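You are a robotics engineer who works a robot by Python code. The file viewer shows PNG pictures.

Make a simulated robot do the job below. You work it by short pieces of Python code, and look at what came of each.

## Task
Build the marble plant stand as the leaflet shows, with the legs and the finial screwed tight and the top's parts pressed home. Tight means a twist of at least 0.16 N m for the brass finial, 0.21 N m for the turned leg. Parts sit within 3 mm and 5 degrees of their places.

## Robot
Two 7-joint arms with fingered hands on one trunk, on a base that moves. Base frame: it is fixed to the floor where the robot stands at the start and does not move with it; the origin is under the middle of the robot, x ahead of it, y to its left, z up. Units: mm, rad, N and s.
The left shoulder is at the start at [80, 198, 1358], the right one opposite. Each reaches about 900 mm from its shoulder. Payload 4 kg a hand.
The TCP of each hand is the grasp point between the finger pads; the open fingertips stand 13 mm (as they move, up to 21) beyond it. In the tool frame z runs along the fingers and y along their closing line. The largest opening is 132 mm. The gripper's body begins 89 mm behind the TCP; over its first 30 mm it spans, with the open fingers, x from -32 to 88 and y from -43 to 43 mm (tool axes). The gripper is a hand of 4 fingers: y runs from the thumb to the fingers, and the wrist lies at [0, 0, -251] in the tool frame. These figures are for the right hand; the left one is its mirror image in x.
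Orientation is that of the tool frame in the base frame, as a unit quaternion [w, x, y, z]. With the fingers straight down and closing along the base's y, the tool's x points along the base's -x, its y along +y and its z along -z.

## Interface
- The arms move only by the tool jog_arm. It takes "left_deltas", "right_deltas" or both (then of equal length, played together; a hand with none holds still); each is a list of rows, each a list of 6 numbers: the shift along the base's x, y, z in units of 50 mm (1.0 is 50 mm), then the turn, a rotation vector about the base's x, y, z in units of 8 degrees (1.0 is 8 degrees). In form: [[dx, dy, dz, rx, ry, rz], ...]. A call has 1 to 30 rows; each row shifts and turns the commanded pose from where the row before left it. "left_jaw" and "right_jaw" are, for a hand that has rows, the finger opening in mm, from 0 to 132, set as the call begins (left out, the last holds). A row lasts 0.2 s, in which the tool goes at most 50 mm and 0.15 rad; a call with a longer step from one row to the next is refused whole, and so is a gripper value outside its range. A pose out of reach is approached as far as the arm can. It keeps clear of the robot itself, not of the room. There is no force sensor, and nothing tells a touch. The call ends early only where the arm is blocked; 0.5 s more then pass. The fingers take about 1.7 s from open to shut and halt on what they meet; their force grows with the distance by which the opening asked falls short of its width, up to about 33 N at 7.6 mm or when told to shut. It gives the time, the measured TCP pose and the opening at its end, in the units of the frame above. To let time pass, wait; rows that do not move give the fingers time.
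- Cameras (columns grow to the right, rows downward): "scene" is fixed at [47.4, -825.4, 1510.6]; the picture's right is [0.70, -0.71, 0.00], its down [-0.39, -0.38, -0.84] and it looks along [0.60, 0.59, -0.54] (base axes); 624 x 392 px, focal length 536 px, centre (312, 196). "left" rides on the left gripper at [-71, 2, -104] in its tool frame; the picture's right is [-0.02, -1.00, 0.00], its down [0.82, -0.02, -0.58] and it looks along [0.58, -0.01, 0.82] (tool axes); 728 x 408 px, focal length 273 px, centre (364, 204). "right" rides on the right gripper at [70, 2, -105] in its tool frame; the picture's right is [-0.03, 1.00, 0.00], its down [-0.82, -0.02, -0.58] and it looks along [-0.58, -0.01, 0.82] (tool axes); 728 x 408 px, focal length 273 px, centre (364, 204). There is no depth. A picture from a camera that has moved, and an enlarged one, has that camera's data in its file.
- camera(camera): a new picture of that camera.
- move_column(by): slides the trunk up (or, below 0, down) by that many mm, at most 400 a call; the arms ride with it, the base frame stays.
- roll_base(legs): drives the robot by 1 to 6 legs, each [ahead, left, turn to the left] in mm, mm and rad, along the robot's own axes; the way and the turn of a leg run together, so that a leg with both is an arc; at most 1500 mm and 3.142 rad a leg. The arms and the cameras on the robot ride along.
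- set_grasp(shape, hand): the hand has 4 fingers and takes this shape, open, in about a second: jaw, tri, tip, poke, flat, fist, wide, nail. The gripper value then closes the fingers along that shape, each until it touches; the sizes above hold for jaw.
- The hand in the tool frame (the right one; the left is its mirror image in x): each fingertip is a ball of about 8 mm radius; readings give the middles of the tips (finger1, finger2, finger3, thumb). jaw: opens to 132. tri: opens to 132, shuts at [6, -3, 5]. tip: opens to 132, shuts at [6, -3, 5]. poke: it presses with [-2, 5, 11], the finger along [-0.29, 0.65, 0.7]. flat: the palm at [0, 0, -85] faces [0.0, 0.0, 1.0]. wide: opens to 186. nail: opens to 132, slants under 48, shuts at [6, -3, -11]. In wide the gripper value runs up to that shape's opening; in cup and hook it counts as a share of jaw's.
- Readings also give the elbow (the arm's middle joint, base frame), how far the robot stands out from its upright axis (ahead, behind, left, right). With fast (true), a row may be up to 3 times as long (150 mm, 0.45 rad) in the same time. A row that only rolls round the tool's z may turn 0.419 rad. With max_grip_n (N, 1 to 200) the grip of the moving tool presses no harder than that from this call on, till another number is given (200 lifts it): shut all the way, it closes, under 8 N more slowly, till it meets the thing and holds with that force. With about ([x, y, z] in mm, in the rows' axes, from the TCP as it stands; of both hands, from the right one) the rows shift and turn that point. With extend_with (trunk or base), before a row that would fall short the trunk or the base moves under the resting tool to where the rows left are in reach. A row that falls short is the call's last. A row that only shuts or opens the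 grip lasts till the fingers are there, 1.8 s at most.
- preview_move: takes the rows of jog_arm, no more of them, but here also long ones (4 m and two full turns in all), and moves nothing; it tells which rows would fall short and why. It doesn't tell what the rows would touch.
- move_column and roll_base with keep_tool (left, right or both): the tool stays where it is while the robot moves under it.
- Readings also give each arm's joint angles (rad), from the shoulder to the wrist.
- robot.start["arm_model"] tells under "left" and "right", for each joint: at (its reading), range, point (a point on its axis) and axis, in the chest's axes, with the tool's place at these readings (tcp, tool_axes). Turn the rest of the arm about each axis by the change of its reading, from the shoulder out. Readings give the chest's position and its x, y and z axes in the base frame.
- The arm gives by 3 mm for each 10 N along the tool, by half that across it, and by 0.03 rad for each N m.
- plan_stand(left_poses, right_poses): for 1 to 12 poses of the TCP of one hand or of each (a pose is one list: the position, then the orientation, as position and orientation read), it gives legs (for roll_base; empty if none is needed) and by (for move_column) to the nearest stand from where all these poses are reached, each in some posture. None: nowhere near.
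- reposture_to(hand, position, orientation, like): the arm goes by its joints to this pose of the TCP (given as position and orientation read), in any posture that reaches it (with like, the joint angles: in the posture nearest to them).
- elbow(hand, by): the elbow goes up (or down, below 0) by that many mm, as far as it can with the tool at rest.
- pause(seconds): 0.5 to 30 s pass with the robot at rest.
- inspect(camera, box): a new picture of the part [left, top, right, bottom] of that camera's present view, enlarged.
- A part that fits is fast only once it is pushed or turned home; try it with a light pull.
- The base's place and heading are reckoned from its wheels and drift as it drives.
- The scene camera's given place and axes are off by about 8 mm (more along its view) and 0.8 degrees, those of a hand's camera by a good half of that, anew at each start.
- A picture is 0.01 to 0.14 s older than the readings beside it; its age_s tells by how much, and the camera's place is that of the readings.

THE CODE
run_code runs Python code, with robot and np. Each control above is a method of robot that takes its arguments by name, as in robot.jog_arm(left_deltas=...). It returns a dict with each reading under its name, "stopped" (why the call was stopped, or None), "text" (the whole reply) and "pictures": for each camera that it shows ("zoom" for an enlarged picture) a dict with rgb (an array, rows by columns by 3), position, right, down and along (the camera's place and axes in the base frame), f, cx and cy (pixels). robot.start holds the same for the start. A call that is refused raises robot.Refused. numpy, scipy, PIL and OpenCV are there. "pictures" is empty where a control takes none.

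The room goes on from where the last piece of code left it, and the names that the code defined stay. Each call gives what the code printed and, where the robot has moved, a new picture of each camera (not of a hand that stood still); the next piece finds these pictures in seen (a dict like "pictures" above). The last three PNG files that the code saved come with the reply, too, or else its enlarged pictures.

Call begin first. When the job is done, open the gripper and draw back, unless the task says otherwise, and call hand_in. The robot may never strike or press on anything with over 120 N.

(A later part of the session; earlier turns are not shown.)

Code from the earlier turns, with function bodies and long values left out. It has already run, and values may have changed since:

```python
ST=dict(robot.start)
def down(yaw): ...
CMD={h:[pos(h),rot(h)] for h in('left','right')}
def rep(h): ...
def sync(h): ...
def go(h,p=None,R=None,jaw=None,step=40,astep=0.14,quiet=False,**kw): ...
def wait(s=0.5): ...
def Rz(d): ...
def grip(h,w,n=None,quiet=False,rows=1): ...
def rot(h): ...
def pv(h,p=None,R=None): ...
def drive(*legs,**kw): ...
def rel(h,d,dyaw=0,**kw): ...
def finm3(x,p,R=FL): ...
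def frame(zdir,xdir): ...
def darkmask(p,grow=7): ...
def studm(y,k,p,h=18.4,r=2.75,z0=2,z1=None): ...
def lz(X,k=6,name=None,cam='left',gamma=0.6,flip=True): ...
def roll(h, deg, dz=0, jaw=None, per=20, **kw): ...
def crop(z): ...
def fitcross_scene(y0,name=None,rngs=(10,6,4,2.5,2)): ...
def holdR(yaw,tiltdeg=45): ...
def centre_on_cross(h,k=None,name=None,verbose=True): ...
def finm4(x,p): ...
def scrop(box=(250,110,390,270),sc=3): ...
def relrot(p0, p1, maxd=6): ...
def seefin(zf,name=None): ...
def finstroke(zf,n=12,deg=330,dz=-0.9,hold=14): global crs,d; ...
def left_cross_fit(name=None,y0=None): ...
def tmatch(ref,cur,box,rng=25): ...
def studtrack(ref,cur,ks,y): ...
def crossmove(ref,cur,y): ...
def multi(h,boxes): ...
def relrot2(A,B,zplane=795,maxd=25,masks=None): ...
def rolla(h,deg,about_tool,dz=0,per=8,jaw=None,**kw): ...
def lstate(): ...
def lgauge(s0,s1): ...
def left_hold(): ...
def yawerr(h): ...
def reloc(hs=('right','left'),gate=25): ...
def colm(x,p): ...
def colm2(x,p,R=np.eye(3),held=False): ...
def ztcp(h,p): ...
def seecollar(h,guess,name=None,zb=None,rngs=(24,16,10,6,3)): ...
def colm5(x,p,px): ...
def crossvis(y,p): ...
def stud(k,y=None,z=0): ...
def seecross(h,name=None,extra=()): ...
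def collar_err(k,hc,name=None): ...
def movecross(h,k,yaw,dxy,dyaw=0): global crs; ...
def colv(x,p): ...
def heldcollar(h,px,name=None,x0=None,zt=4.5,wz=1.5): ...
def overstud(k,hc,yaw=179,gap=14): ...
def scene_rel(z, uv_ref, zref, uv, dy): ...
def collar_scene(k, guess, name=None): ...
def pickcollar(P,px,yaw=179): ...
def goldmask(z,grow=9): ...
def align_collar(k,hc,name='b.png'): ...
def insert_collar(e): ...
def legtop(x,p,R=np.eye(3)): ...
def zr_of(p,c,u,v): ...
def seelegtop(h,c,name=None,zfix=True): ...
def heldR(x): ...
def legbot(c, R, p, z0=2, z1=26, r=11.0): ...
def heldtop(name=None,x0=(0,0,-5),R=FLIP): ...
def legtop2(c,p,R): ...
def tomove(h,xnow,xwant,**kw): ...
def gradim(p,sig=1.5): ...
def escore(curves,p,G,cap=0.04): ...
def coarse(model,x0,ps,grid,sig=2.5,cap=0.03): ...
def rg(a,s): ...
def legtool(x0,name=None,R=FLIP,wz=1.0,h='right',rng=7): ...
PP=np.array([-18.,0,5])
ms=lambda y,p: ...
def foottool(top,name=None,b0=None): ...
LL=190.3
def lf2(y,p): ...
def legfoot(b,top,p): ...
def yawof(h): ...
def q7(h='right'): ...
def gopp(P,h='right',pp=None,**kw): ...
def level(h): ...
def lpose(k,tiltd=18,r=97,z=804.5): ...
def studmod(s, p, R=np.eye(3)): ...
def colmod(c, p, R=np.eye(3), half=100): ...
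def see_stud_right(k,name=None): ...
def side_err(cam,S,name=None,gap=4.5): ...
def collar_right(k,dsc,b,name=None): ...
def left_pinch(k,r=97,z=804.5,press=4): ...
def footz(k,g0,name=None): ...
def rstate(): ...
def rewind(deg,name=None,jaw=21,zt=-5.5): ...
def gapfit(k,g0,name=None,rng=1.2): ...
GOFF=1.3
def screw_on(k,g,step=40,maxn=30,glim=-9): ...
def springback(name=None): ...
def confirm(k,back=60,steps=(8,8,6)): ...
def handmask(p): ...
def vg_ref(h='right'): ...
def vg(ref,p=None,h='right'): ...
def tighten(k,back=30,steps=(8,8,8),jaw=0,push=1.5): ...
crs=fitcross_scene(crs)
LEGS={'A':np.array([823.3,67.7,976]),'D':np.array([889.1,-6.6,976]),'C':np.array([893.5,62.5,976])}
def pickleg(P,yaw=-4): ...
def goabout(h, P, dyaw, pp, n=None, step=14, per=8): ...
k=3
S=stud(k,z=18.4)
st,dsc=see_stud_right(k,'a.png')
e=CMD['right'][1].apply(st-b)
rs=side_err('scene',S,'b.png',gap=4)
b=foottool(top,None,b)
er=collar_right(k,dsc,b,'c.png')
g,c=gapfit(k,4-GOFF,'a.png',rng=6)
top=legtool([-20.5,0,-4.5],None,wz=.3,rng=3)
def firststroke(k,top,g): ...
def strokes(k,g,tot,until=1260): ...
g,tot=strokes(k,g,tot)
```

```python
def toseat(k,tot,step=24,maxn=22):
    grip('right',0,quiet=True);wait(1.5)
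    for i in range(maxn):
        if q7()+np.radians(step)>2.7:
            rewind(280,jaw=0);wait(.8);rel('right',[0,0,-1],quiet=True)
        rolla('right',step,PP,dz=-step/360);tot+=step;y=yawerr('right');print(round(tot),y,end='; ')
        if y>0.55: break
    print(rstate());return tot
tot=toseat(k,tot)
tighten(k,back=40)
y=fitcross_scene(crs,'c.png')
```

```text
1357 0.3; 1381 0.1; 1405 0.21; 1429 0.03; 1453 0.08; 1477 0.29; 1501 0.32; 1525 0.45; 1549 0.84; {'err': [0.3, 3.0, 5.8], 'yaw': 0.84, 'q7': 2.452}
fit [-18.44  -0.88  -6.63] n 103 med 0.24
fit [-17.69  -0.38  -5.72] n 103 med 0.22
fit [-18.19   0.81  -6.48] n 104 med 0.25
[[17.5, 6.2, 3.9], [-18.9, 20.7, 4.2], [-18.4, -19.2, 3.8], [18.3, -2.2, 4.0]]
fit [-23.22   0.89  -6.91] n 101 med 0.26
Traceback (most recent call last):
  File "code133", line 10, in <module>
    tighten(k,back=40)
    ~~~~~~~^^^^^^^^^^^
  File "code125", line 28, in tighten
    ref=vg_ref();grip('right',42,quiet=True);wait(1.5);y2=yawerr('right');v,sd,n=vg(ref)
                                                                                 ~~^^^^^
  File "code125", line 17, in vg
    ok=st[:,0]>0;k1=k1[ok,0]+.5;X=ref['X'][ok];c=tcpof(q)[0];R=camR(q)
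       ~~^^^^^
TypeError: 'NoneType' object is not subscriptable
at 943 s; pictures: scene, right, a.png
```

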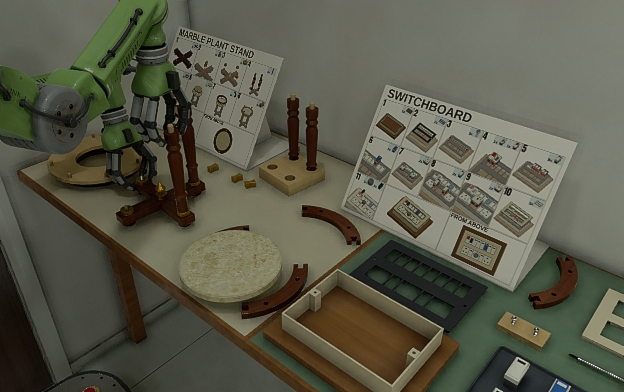

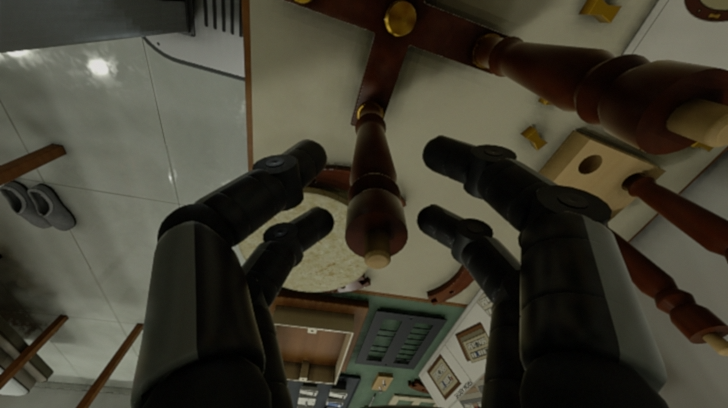

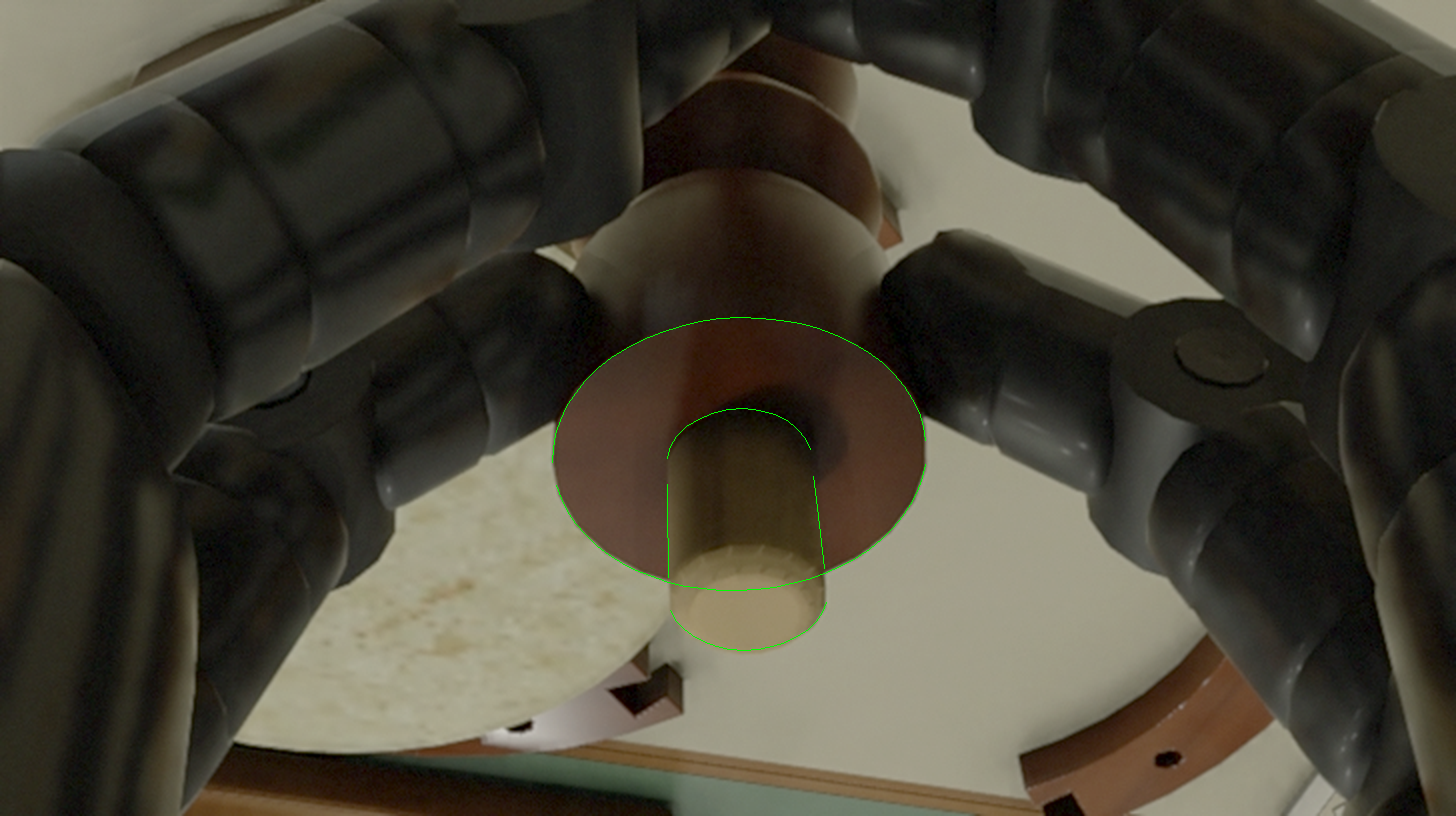

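```python
print(yawof('right'))
def tighten(k,back=30,steps=(7,6),jaw=0,push=1.5):
    rewind(back,jaw=jaw);wait(.3);rel('right',[0,0,-push],quiet=True);ys=[float(yawerr('right'))]
    for s_ in steps:
        rolla('right',s_,PP,per=4);ys.append(float(yawerr('right')))
    x=legtool([-18,0,-6],None,wz=.5,rng=5)
    try: ref=vg_ref()
    except Exception as ex: ref=None
    grip('right',42,quiet=True);wait(1.5);y2=yawerr('right');print('yawerr',ys,'free',y2,'gap',gapfit(k,-GOFF,'b.png')[0]+GOFF)
    try:
        v,sd,n=vg(ref);print('visual',v,sd,n,'-> N m',round(-v[5]/30,3),'tool shift',CMD['right'][1].inv().apply(v[:3]))
    except Exception as ex: print('no visual')
tighten(k,back=15-yawof('right'))
y=fitcross_scene(crs,'c.png')
```

```text
-73.4560850761149
fit [-18.69   0.05  -6.69] n 114 med 0.22
fit [-18.31   0.41  -5.63] n 105 med 0.26
fit [-17.77  -0.94  -7.05] n 100 med 0.24
Traceback (most recent call last):
  File "code134", line 13, in <module>
    tighten(k,back=15-yawof('right'))
    ~~~~~~~^^^^^^^^^^^^^^^^^^^^^^^^^^
  File "code134", line 3, in tighten
    rewind(back,jaw=jaw);wait(.3);rel('right',[0,0,-push],quiet=True);ys=[float(yawerr('right'))]
                         ~~~~^^^^
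  File "code21", line 3, in wait
    return upd(robot.pause(seconds=s))
               ~~~~~~~~~~~^^^^^^^^^^^
Refused: 0.3 is not a number from 0.5 to 30
at 954 s; pictures: scene, right, 1336_zoom.png, 1339_zoom.png, 1343_zoom.png
```

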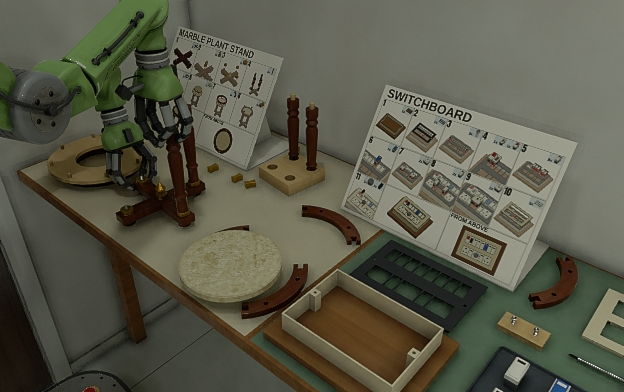

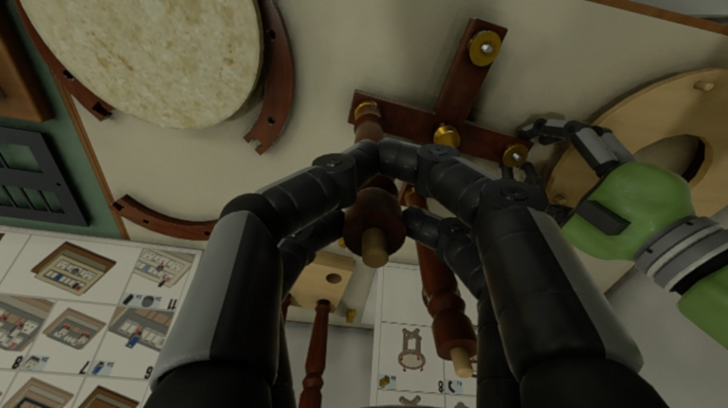

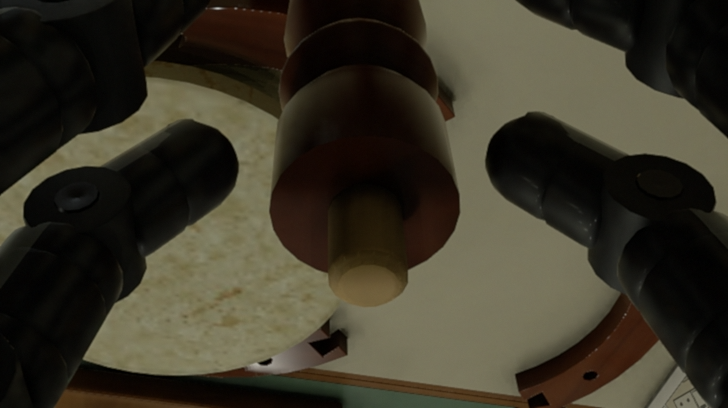

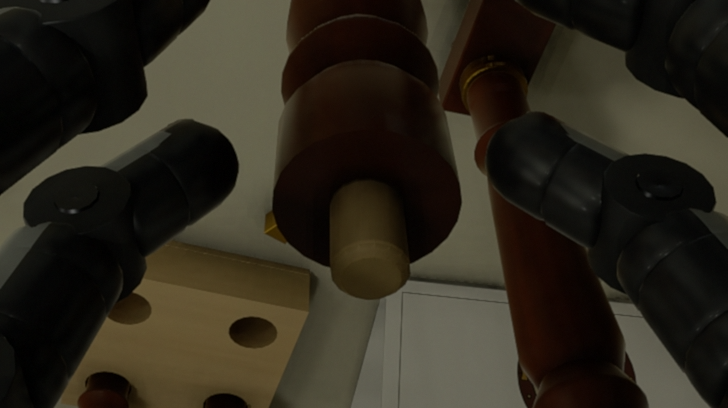

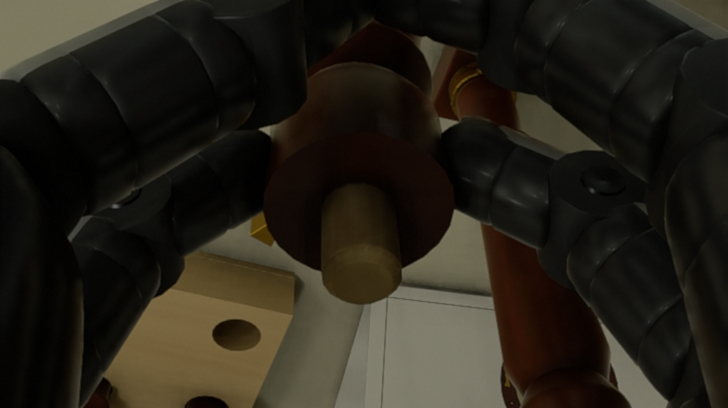

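```python
def tighten(k,back=30,steps=(7,6),jaw=0,push=1.5):
    if back is not None: rewind(back,jaw=jaw)
    wait(.5);rel('right',[0,0,-push],quiet=True);ys=[float(yawerr('right'))]
    for s_ in steps:
        rolla('right',s_,PP,per=4);ys.append(float(yawerr('right')))
    x=legtool([-18,0,-6],None,wz=.5,rng=5)
    try: ref=vg_ref()
    except Exception as ex: ref=None
    grip('right',42,quiet=True);wait(1.5);y2=yawerr('right');print('yawerr',ys,'free',y2,'gap',gapfit(k,-GOFF,'b.png')[0]+GOFF)
    try:
        v,sd,n=vg(ref);print('visual',v,sd,n,'-> N m',round(-v[5]/30,3),'tool shift',CMD['right'][1].inv().apply(v[:3]))
    except Exception as ex: print('no visual')
tighten(k,back=None)
y=fitcross_scene(crs,'c.png')
```

```text
fit [-16.78  -0.92  -7.27] n 104 med 0.26
yawerr [0.37, 0.92, 1.07] free 0.38 gap 0.91
visual [ -0.38   0.27  -0.17   0.12  -0.9  -12.93] 0.1174696977413088 151 -> N m 0.431 tool shift [0.37 0.28 0.17]
fit [550.44 145.47  -1.28] n 108 med 0.44
at 964 s; pictures: scene, right, b.png, c.png
```

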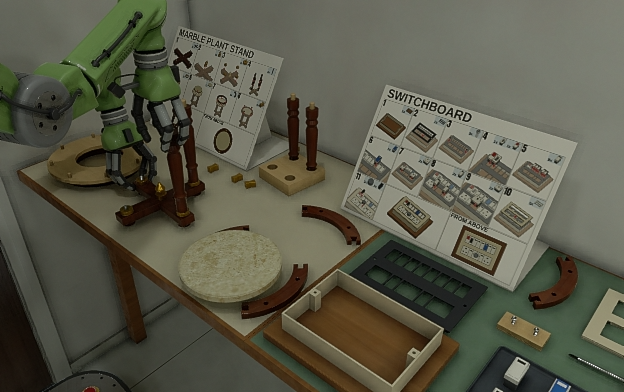

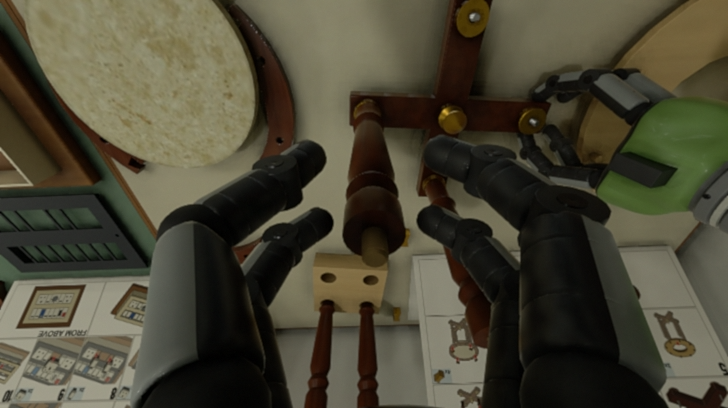

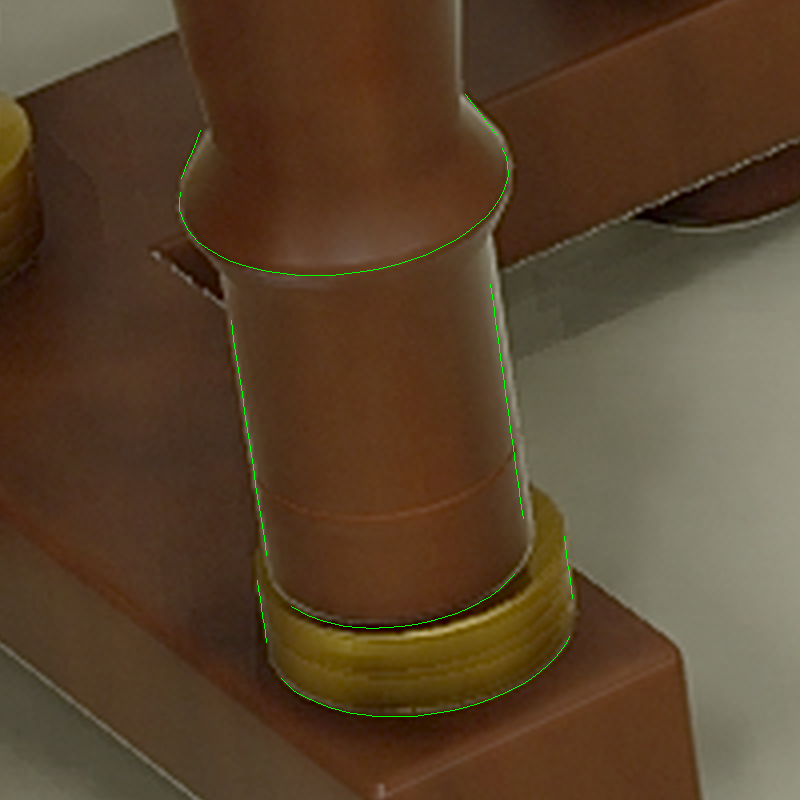

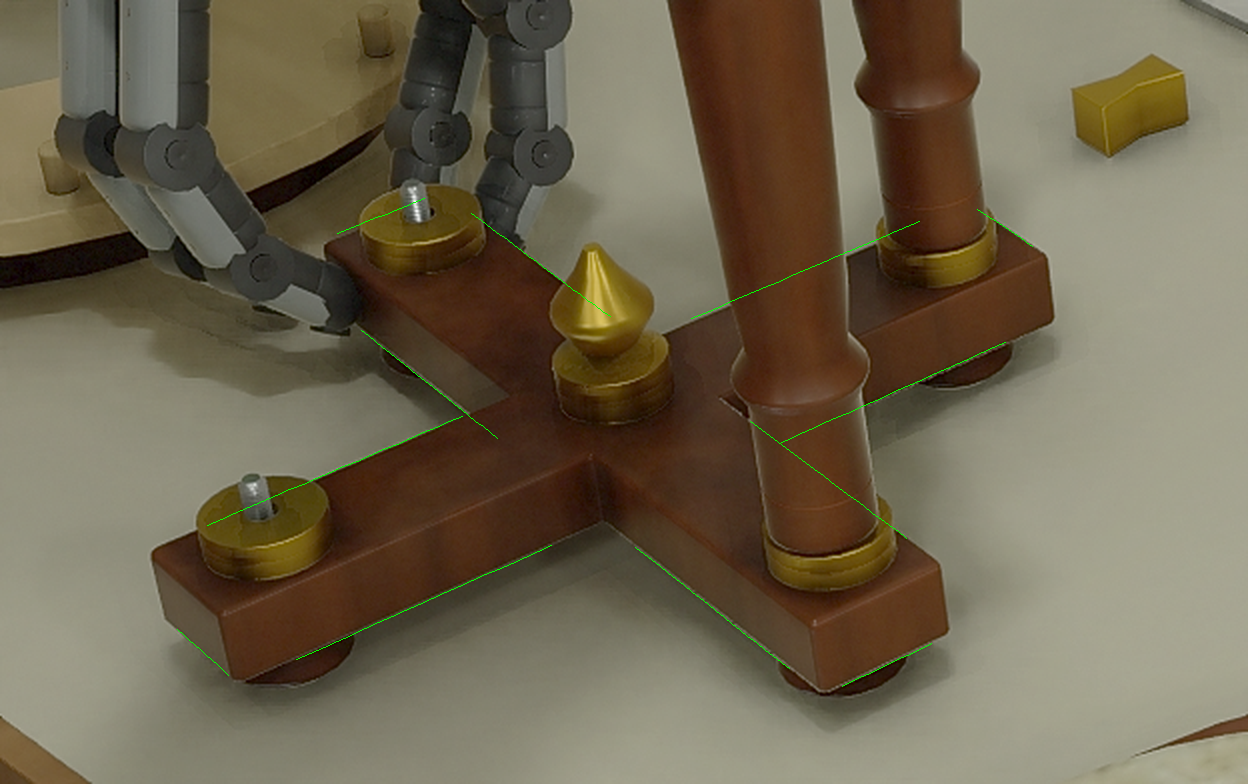

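```python
def left_release(k,up=75):
    rel('left',[0,0,4],step=2,quiet=True);grip('left',56,quiet=True);wait(.5)
    eo=Rz(crs[3]+90*k)@[1,0,0];rel('left',eo*22+[0,0,24],step=8,quiet=True);rel('left',eo*8+[0,0,up-24],step=15)
rel('right',[0,0,55],step=12,quiet=True)
left_release(1)
y=fitcross_scene(crs);crs[:4]=y[:4];print(crs)
sync('right');go('right',[680,10,1058],down(-4),quiet=True)
drive([100,0,0]);reloc()
def pickleg(P,yaw=-4):
    R=down(yaw);o=R.apply([-18,0,0])
    go('right',P-o+[0,0,55],R,jaw=44,quiet=True)
    go('right',P-o+[0,0,32],R,step=10,quiet=True)
    x=legtool([-18,0,32],None,wz=.7,rng=9);tomove('right',x,[-18,0,10],step=8)
    x=legtool([-18,0,10],None,wz=.7,rng=5);tomove('right',x,[-18,0,-5.5],step=5)
    for i in range(4):
        x=legtool([-18,0,-5.5],'a.png',wz=.5,rng=4)
        assert np.linalg.norm(x-[-18,0,-5.5])<4
        if abs(x[0]+18)<0.6 and abs(x[1])<1: break
        tomove('right',0.7*(x-[-18,0,-5.5])*[1,1,0.5],[0,0,0]);wait(.5)
    grip('right',21,quiet=True);wait(1.5);print(ST['right_fingertips'])
    rel('right',[0,0,10],step=3,quiet=True)
    x=legtool([-18,0,-5.5],None,wz=.3,rng=4)
    assert abs(x[0]+18)<1.6 and abs(x[2]+5.5)<3
    rel('right',[0,0,30],step=5,quiet=True);rel('right',[0,0,32],step=10)
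    top=legtool(x,None,wz=.3,rng=3);b=foottool(top,'b.png');print(top,b)
pickleg(LEGS['D'])
```

```text
left pos [555.75 291.17 881.4 ] err [ 2.24 -0.42  3.57] rerr [-0.06  0.05  0.09] w 55.4 q [ 0.18 -0.19  0.3   1.63  2.66  2.24 -0.93]
fit [550.64 145.68  -1.4 ] n 121 med 0.25
[550.64 145.68 811.5   -1.4  107.    16.5 ]
None [250.1, 113.3, -0.002] [257.6, 112.5, 1434.0] [590.0, 275.0, 310.0, 277.0]
locate [-2.14  1.57  0.82  1.64 -6.77  0.5 ] inl 86 / 117
locate [  1.21  -0.64 -10.77   9.24 -57.33  -8.06] inl 3 / 8
OD 0.10740707412652901 [-5.83  1.31  0.  ]
fit [-15.31   1.36  33.53] n 111 med 0.24
fit [-19.19  -0.18  10.93] n 100 med 0.21
fit [-17.54  -0.32  -5.87] n 100 med 0.25
[[17.7, 18.1, 4.7], [-18.3, 20.9, 6.5], [-17.7, -21.1, 6.4], [17.4, -19.1, 4.5]]
fit [-17.23   0.27  -5.26] n 100 med 0.25
right pos [ 867.28   -4.55 1039.9 ] err [-2.45 -0.49 -0.14] rerr [-0.01 -0.23 -0.13] w 21.0 q [-0.14  0.41  0.8   0.61  2.31  2.28  0.96]
fit [-17.02  -0.2   -5.57] n 98 med 0.27
fit [-16.26  -0.71] n 60 med 0.48
[-17.02  -0.2   -5.57] [-16.26  -0.71 184.73]
at 989 s; pictures: scene, right, left, a.png, b.png
```

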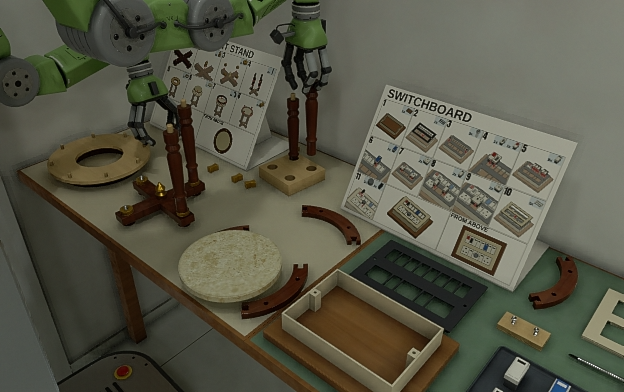

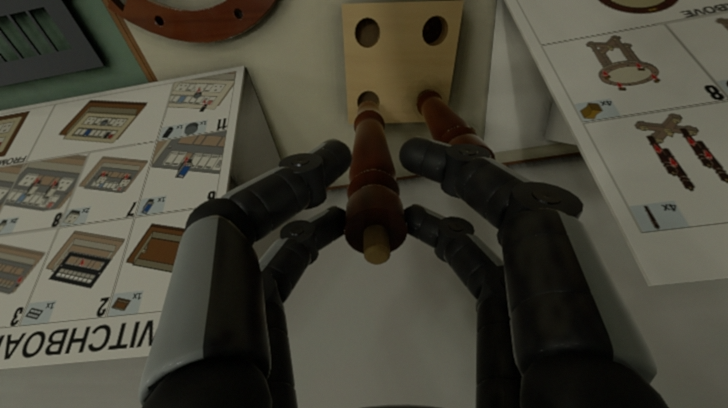

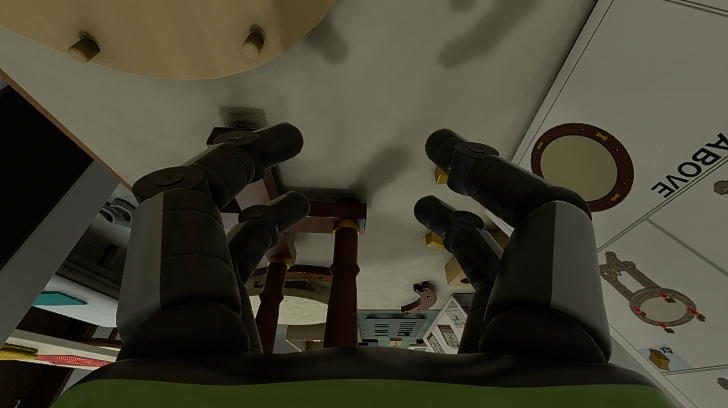

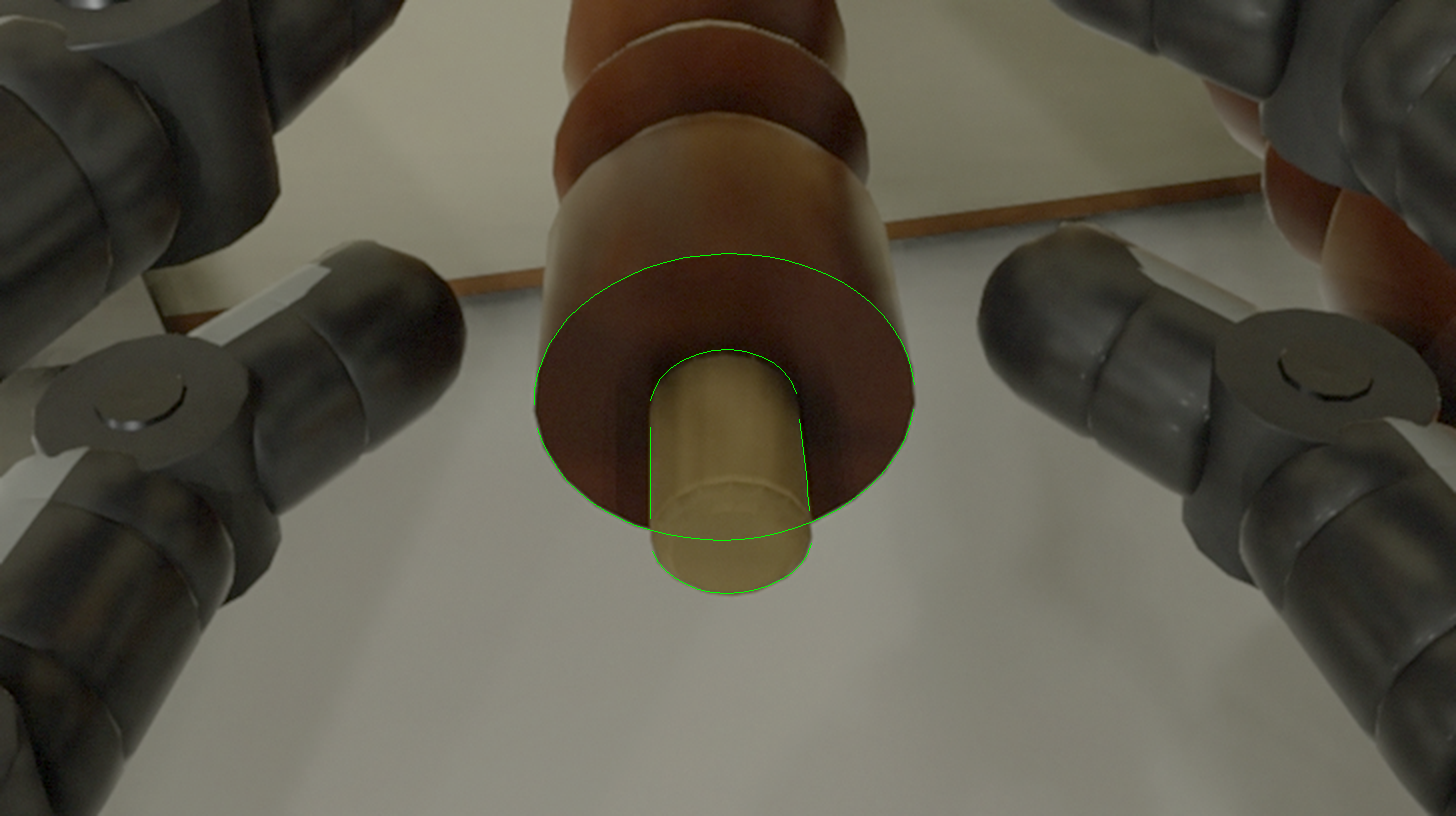

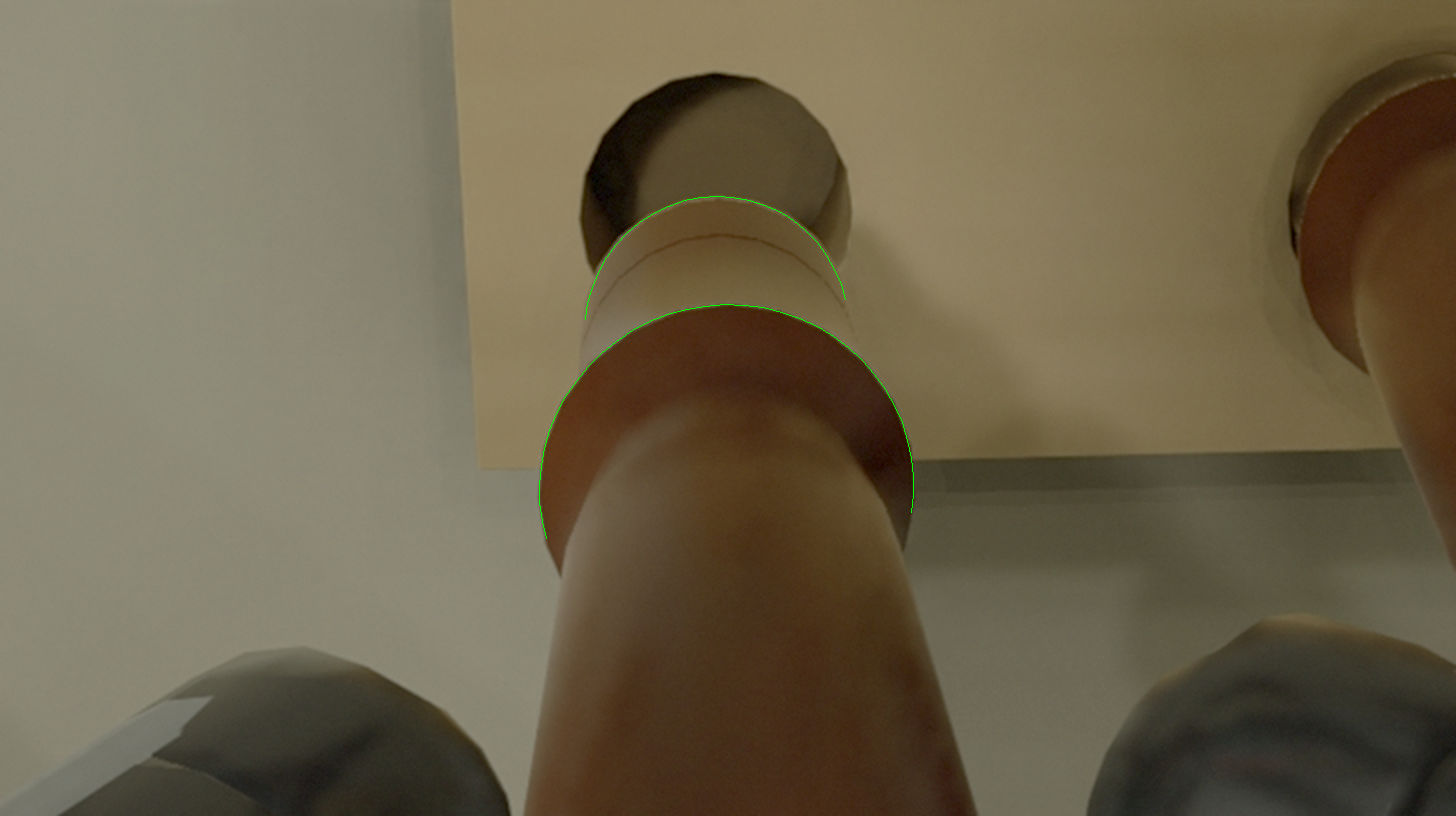

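```python
drive([-100,0,0]);reloc(('right',))
P,R,eo=lpose(2)
r=pv('left',P+eo*18+[0,0,70],R)
if 'every row' in r['text']:
    go('left',P+eo*18+[0,0,70],R,jaw=56,step=20)
    go('left',P+eo*18+[0,0,22],R,step=14)
    k=1;S=stud(k,z=18.4)
    level('right')
    goabout('right',[725,130,1034],70,PP,step=18)
    goabout('right',[670,235,1034],70,PP,step=18)
    goabout('right',S+[22,0,LL],np.degrees(q7()+2.65),PP,step=14);rep('right');print(yawof('right'))
    top=legtool([-17,0,-5.5],None,wz=.3,rng=3);b=foottool(top,None,[-16.3,-.7,top[2]+LL]);print(top,b)
    st,dsc=see_stud_right(k,'a.png');e=CMD['right'][1].apply(st-b);print(st,dsc,e)
```

```text
None [154.6, 113.6, 0.0] [156.8, 112.9, 1432.7] [677.0, 275.0, 310.0, 275.0]
locate [ 2.38  0.17  0.95  1.67 -4.54  1.35] inl 107 / 142
OD 0.1614251423506118 [-3.46  0.76  0.  ]
every row is in reach
left pos [418.73 147.95 878.7 ] err [ 1.71 -0.99  5.01] rerr [ 0.21 -0.19  0.2 ] w 55.4 q [-0.99 -0.53  0.16  2.06  2.31  1.81  1.96]
left pos [418.23 148.45 829.3 ] err [ 1.21 -0.49  3.61] rerr [ 0.23 -0.06  0.09] w 55.4 q [-0.98 -0.48  0.08  1.94  2.39  1.62  2.08]
right pos [ 586.54  249.02 1026.8 ] err [1.5  0.79 1.6 ] rerr [0.1  0.05 0.13] w 20.8 q [-0.75  0.04  1.37  0.29  2.42  2.1  -2.5 ]
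-124.7875128643687
fit [-17.17  -0.04  -5.35] n 107 med 0.27
fit [-14.53  -0.64] n 58 med 0.29
[-17.17  -0.04  -5.35] [-14.53  -0.64 184.95]
fit [556.97 232.88] n 25 med 0.27
fit [556.1  233.23] n 25 med 0.61
[-30.9  -17.47 196.45] [-0.87  0.35] [-23.16  -3.84 -11.49]
at 1005 s; pictures: scene, right, left, a.png
```

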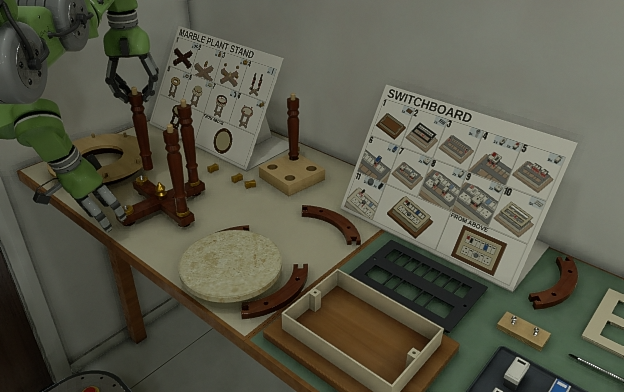

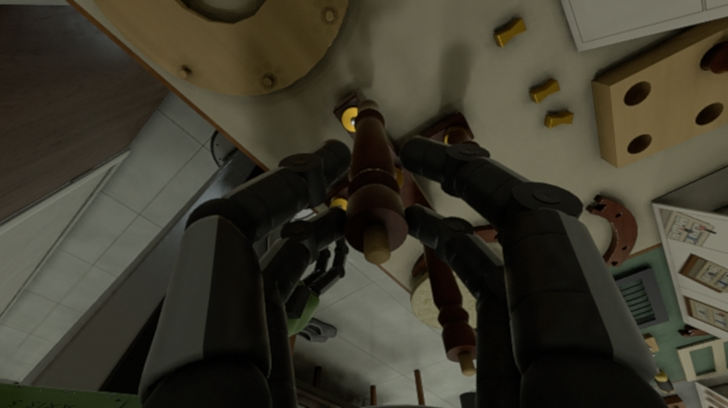

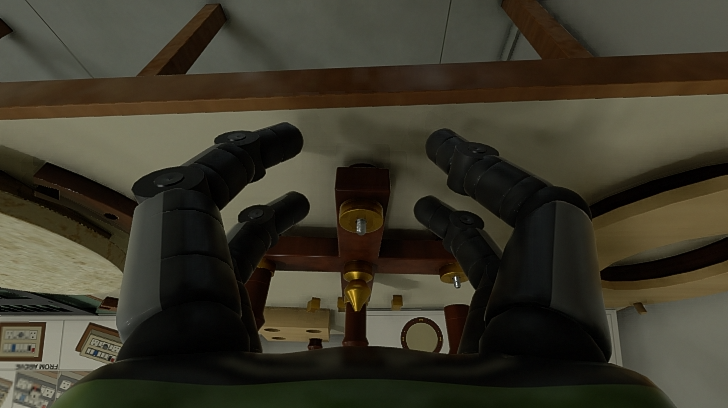

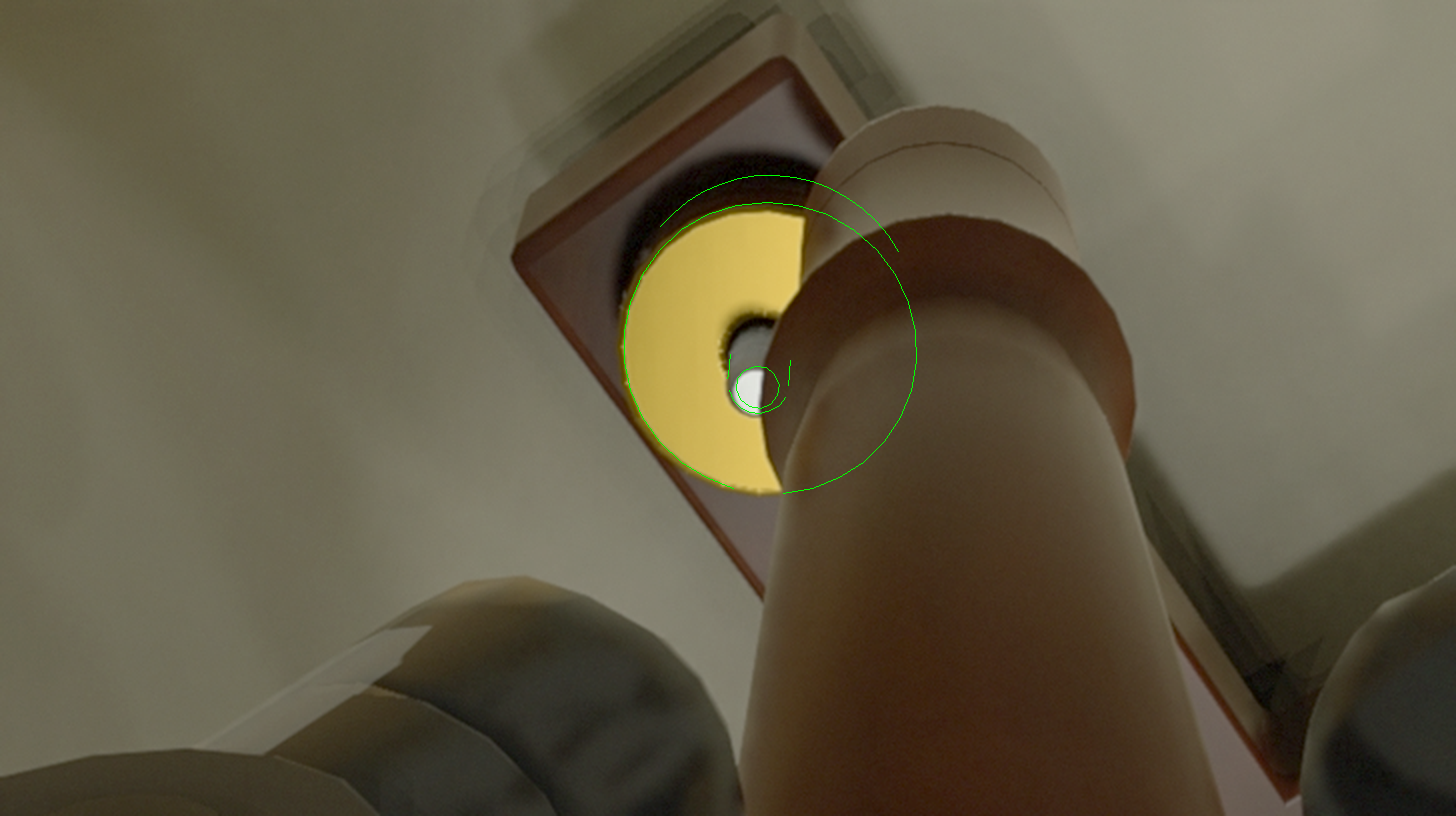

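```python
BR=11.75
rel('right',e+[0,0,4],step=6,quiet=True)
rs=side_err('scene',S,'b.png',gap=4)
b=foottool(top,None,b)
er=collar_right(k,dsc,b,'c.png')
rl=side_err('left',S,'a.png',gap=4);print(er,er[:2]@rs[0],er[:2]@rl[0],np.linalg.solve([rs[0],rl[0]],[rs[1],rl[1]]))
```

```text
scene lat [ 0.9  -0.43  0.  ] stud-foot 0.37739519106103003 gap 0.4741581360988433
fit [-16.11  -0.69] n 59 med 0.24
fit [552.97 233.91] n 29 med 0.17
left lat [ 0.34 -0.94  0.  ] stud-foot -1.4448242483973508 gap 0.7237369204627992
[ 1.12  2.02 -2.52] 0.1393156335456795 -1.5223094836770956 [1.39 2.03]
at 1006 s; pictures: scene, right, b.png, c.png, a.png
```

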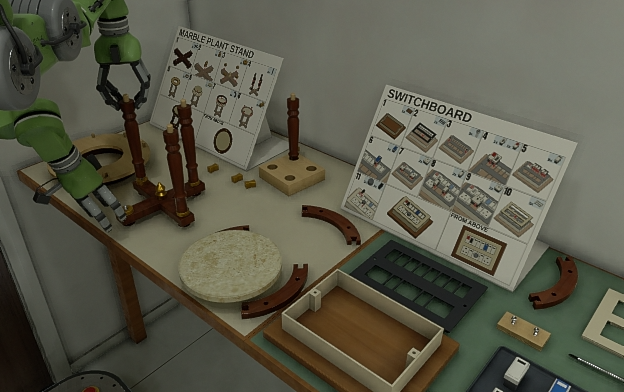

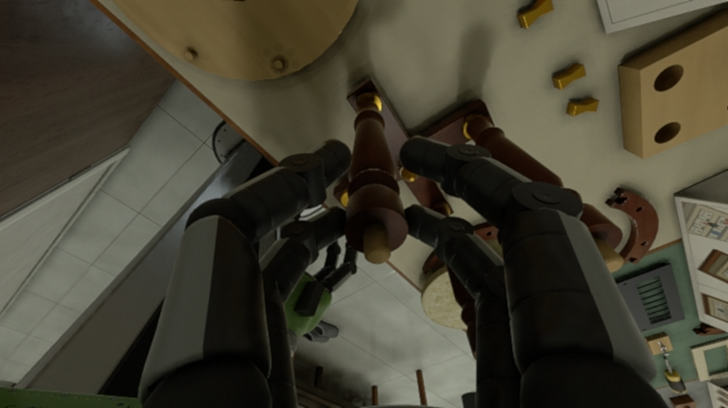

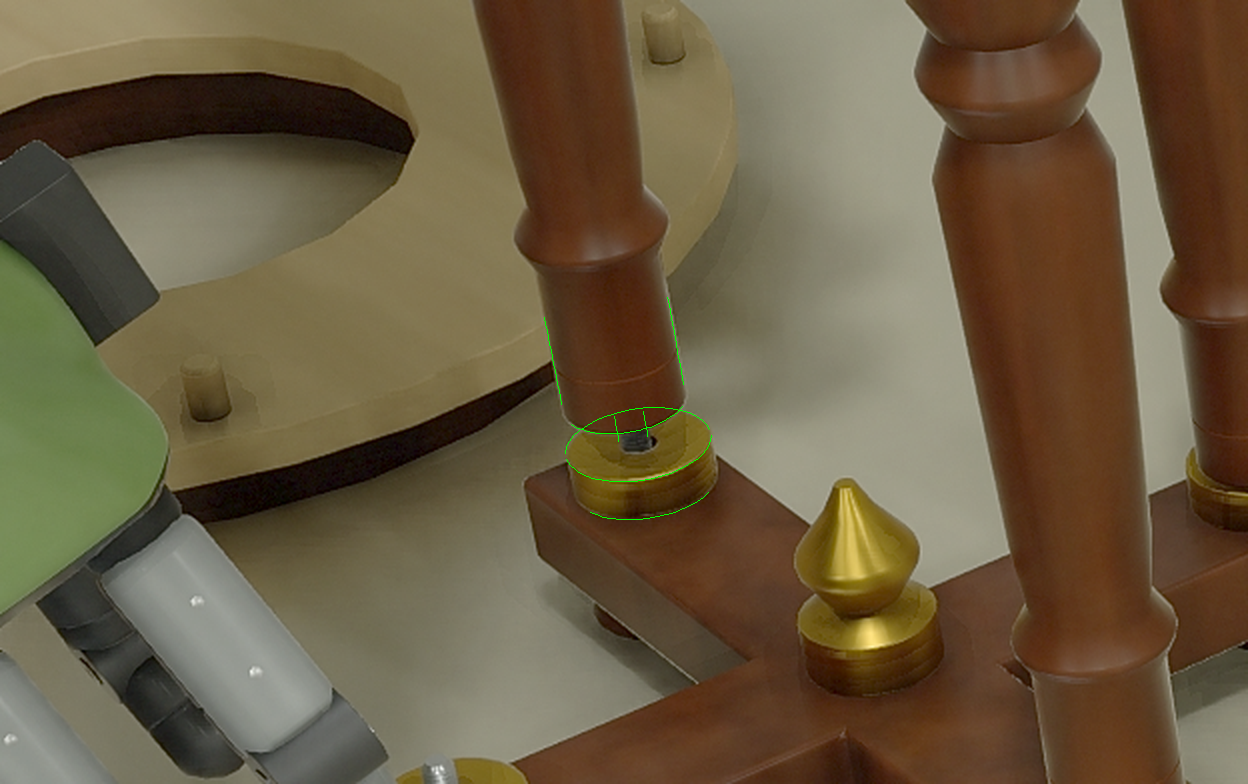

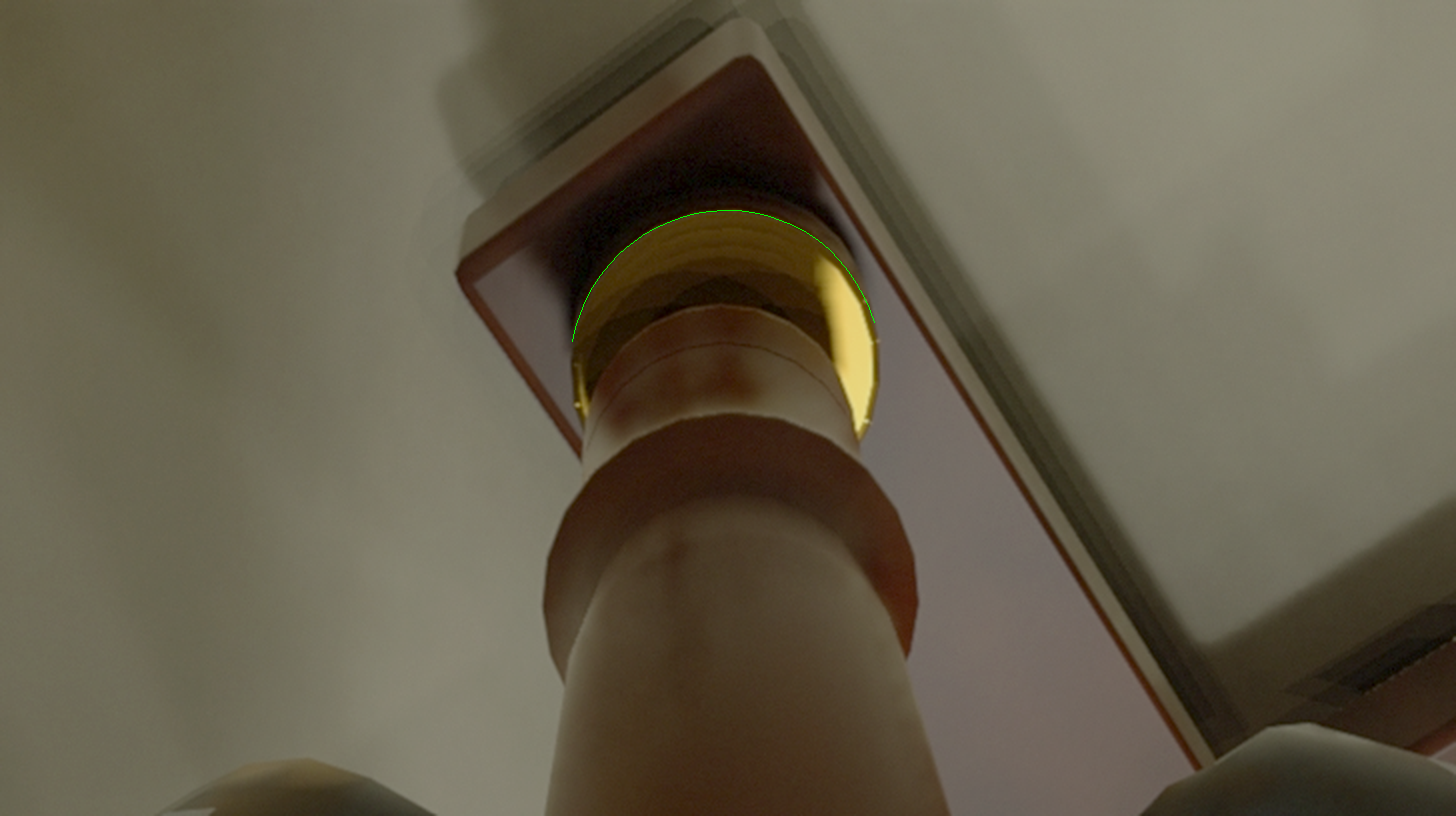

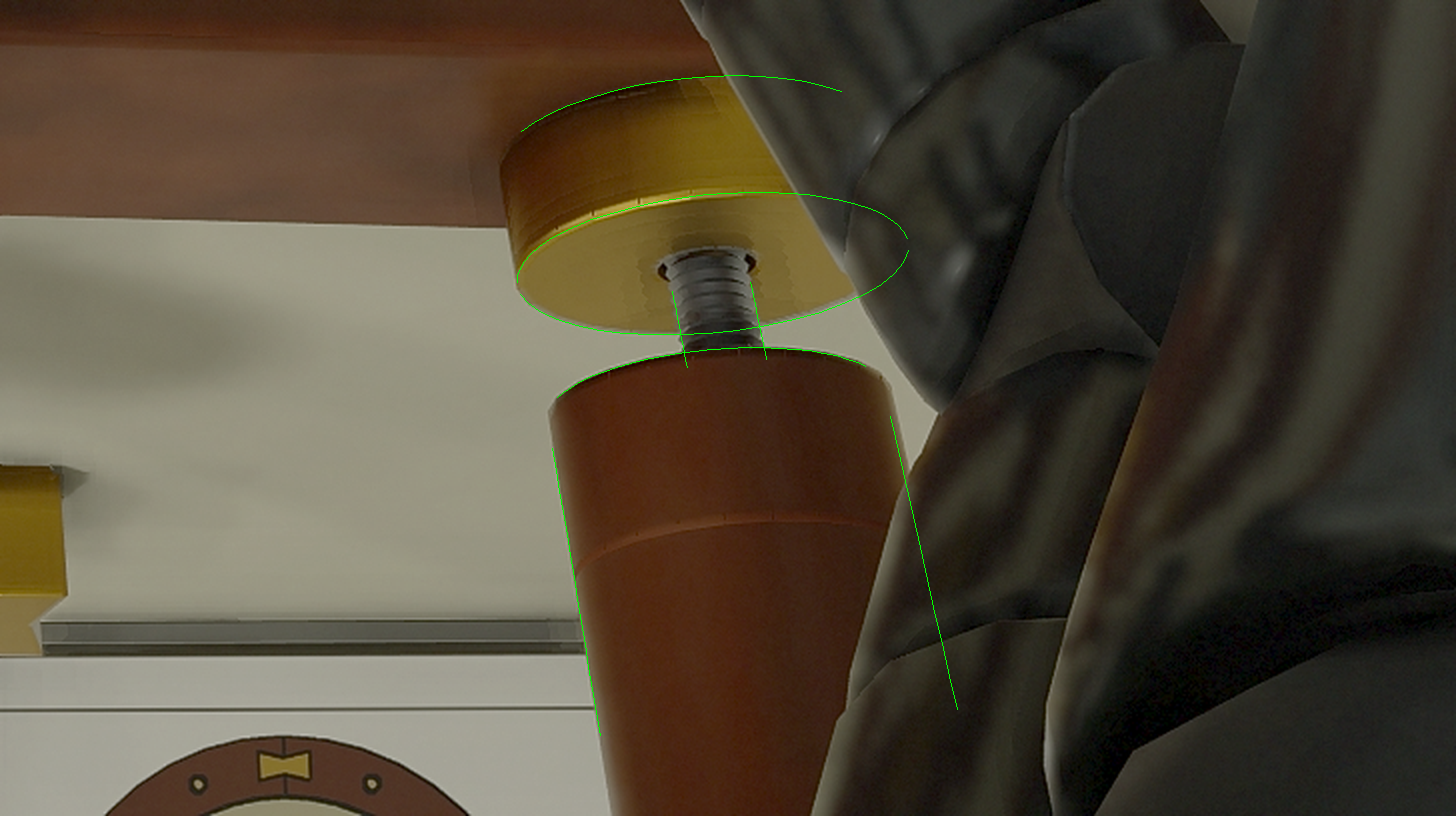

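```python
rel('right',[1.7,1.9,0.8],step=1,quiet=True);wait(1)
rs=side_err('scene',S,'b.png',gap=3)
b=foottool(top,None,b)
er=collar_right(k,dsc,b,None)
rl=side_err('left',S,'a.png',gap=3);print(er,er[:2]@rs[0],er[:2]@rl[0],np.linalg.solve([rs[0],rl[0]],[rs[1],rl[1]]))
```

```text
scene lat [ 0.9  -0.43  0.  ] stud-foot -0.8056414598047512 gap 3.2867273721696533
fit [-15.58  -0.67] n 60 med 0.22
fit [555.55 234.  ] n 30 med 0.22
left lat [ 0.34 -0.94  0.  ] stud-foot -0.1537061294698448 gap 2.7763896679321327
[-1.76 -0.38 -3.68] -1.4195717689313716 -0.23278344593852177 [-0.98 -0.19]
at 1008 s; pictures: scene, right, b.png, a.png
```

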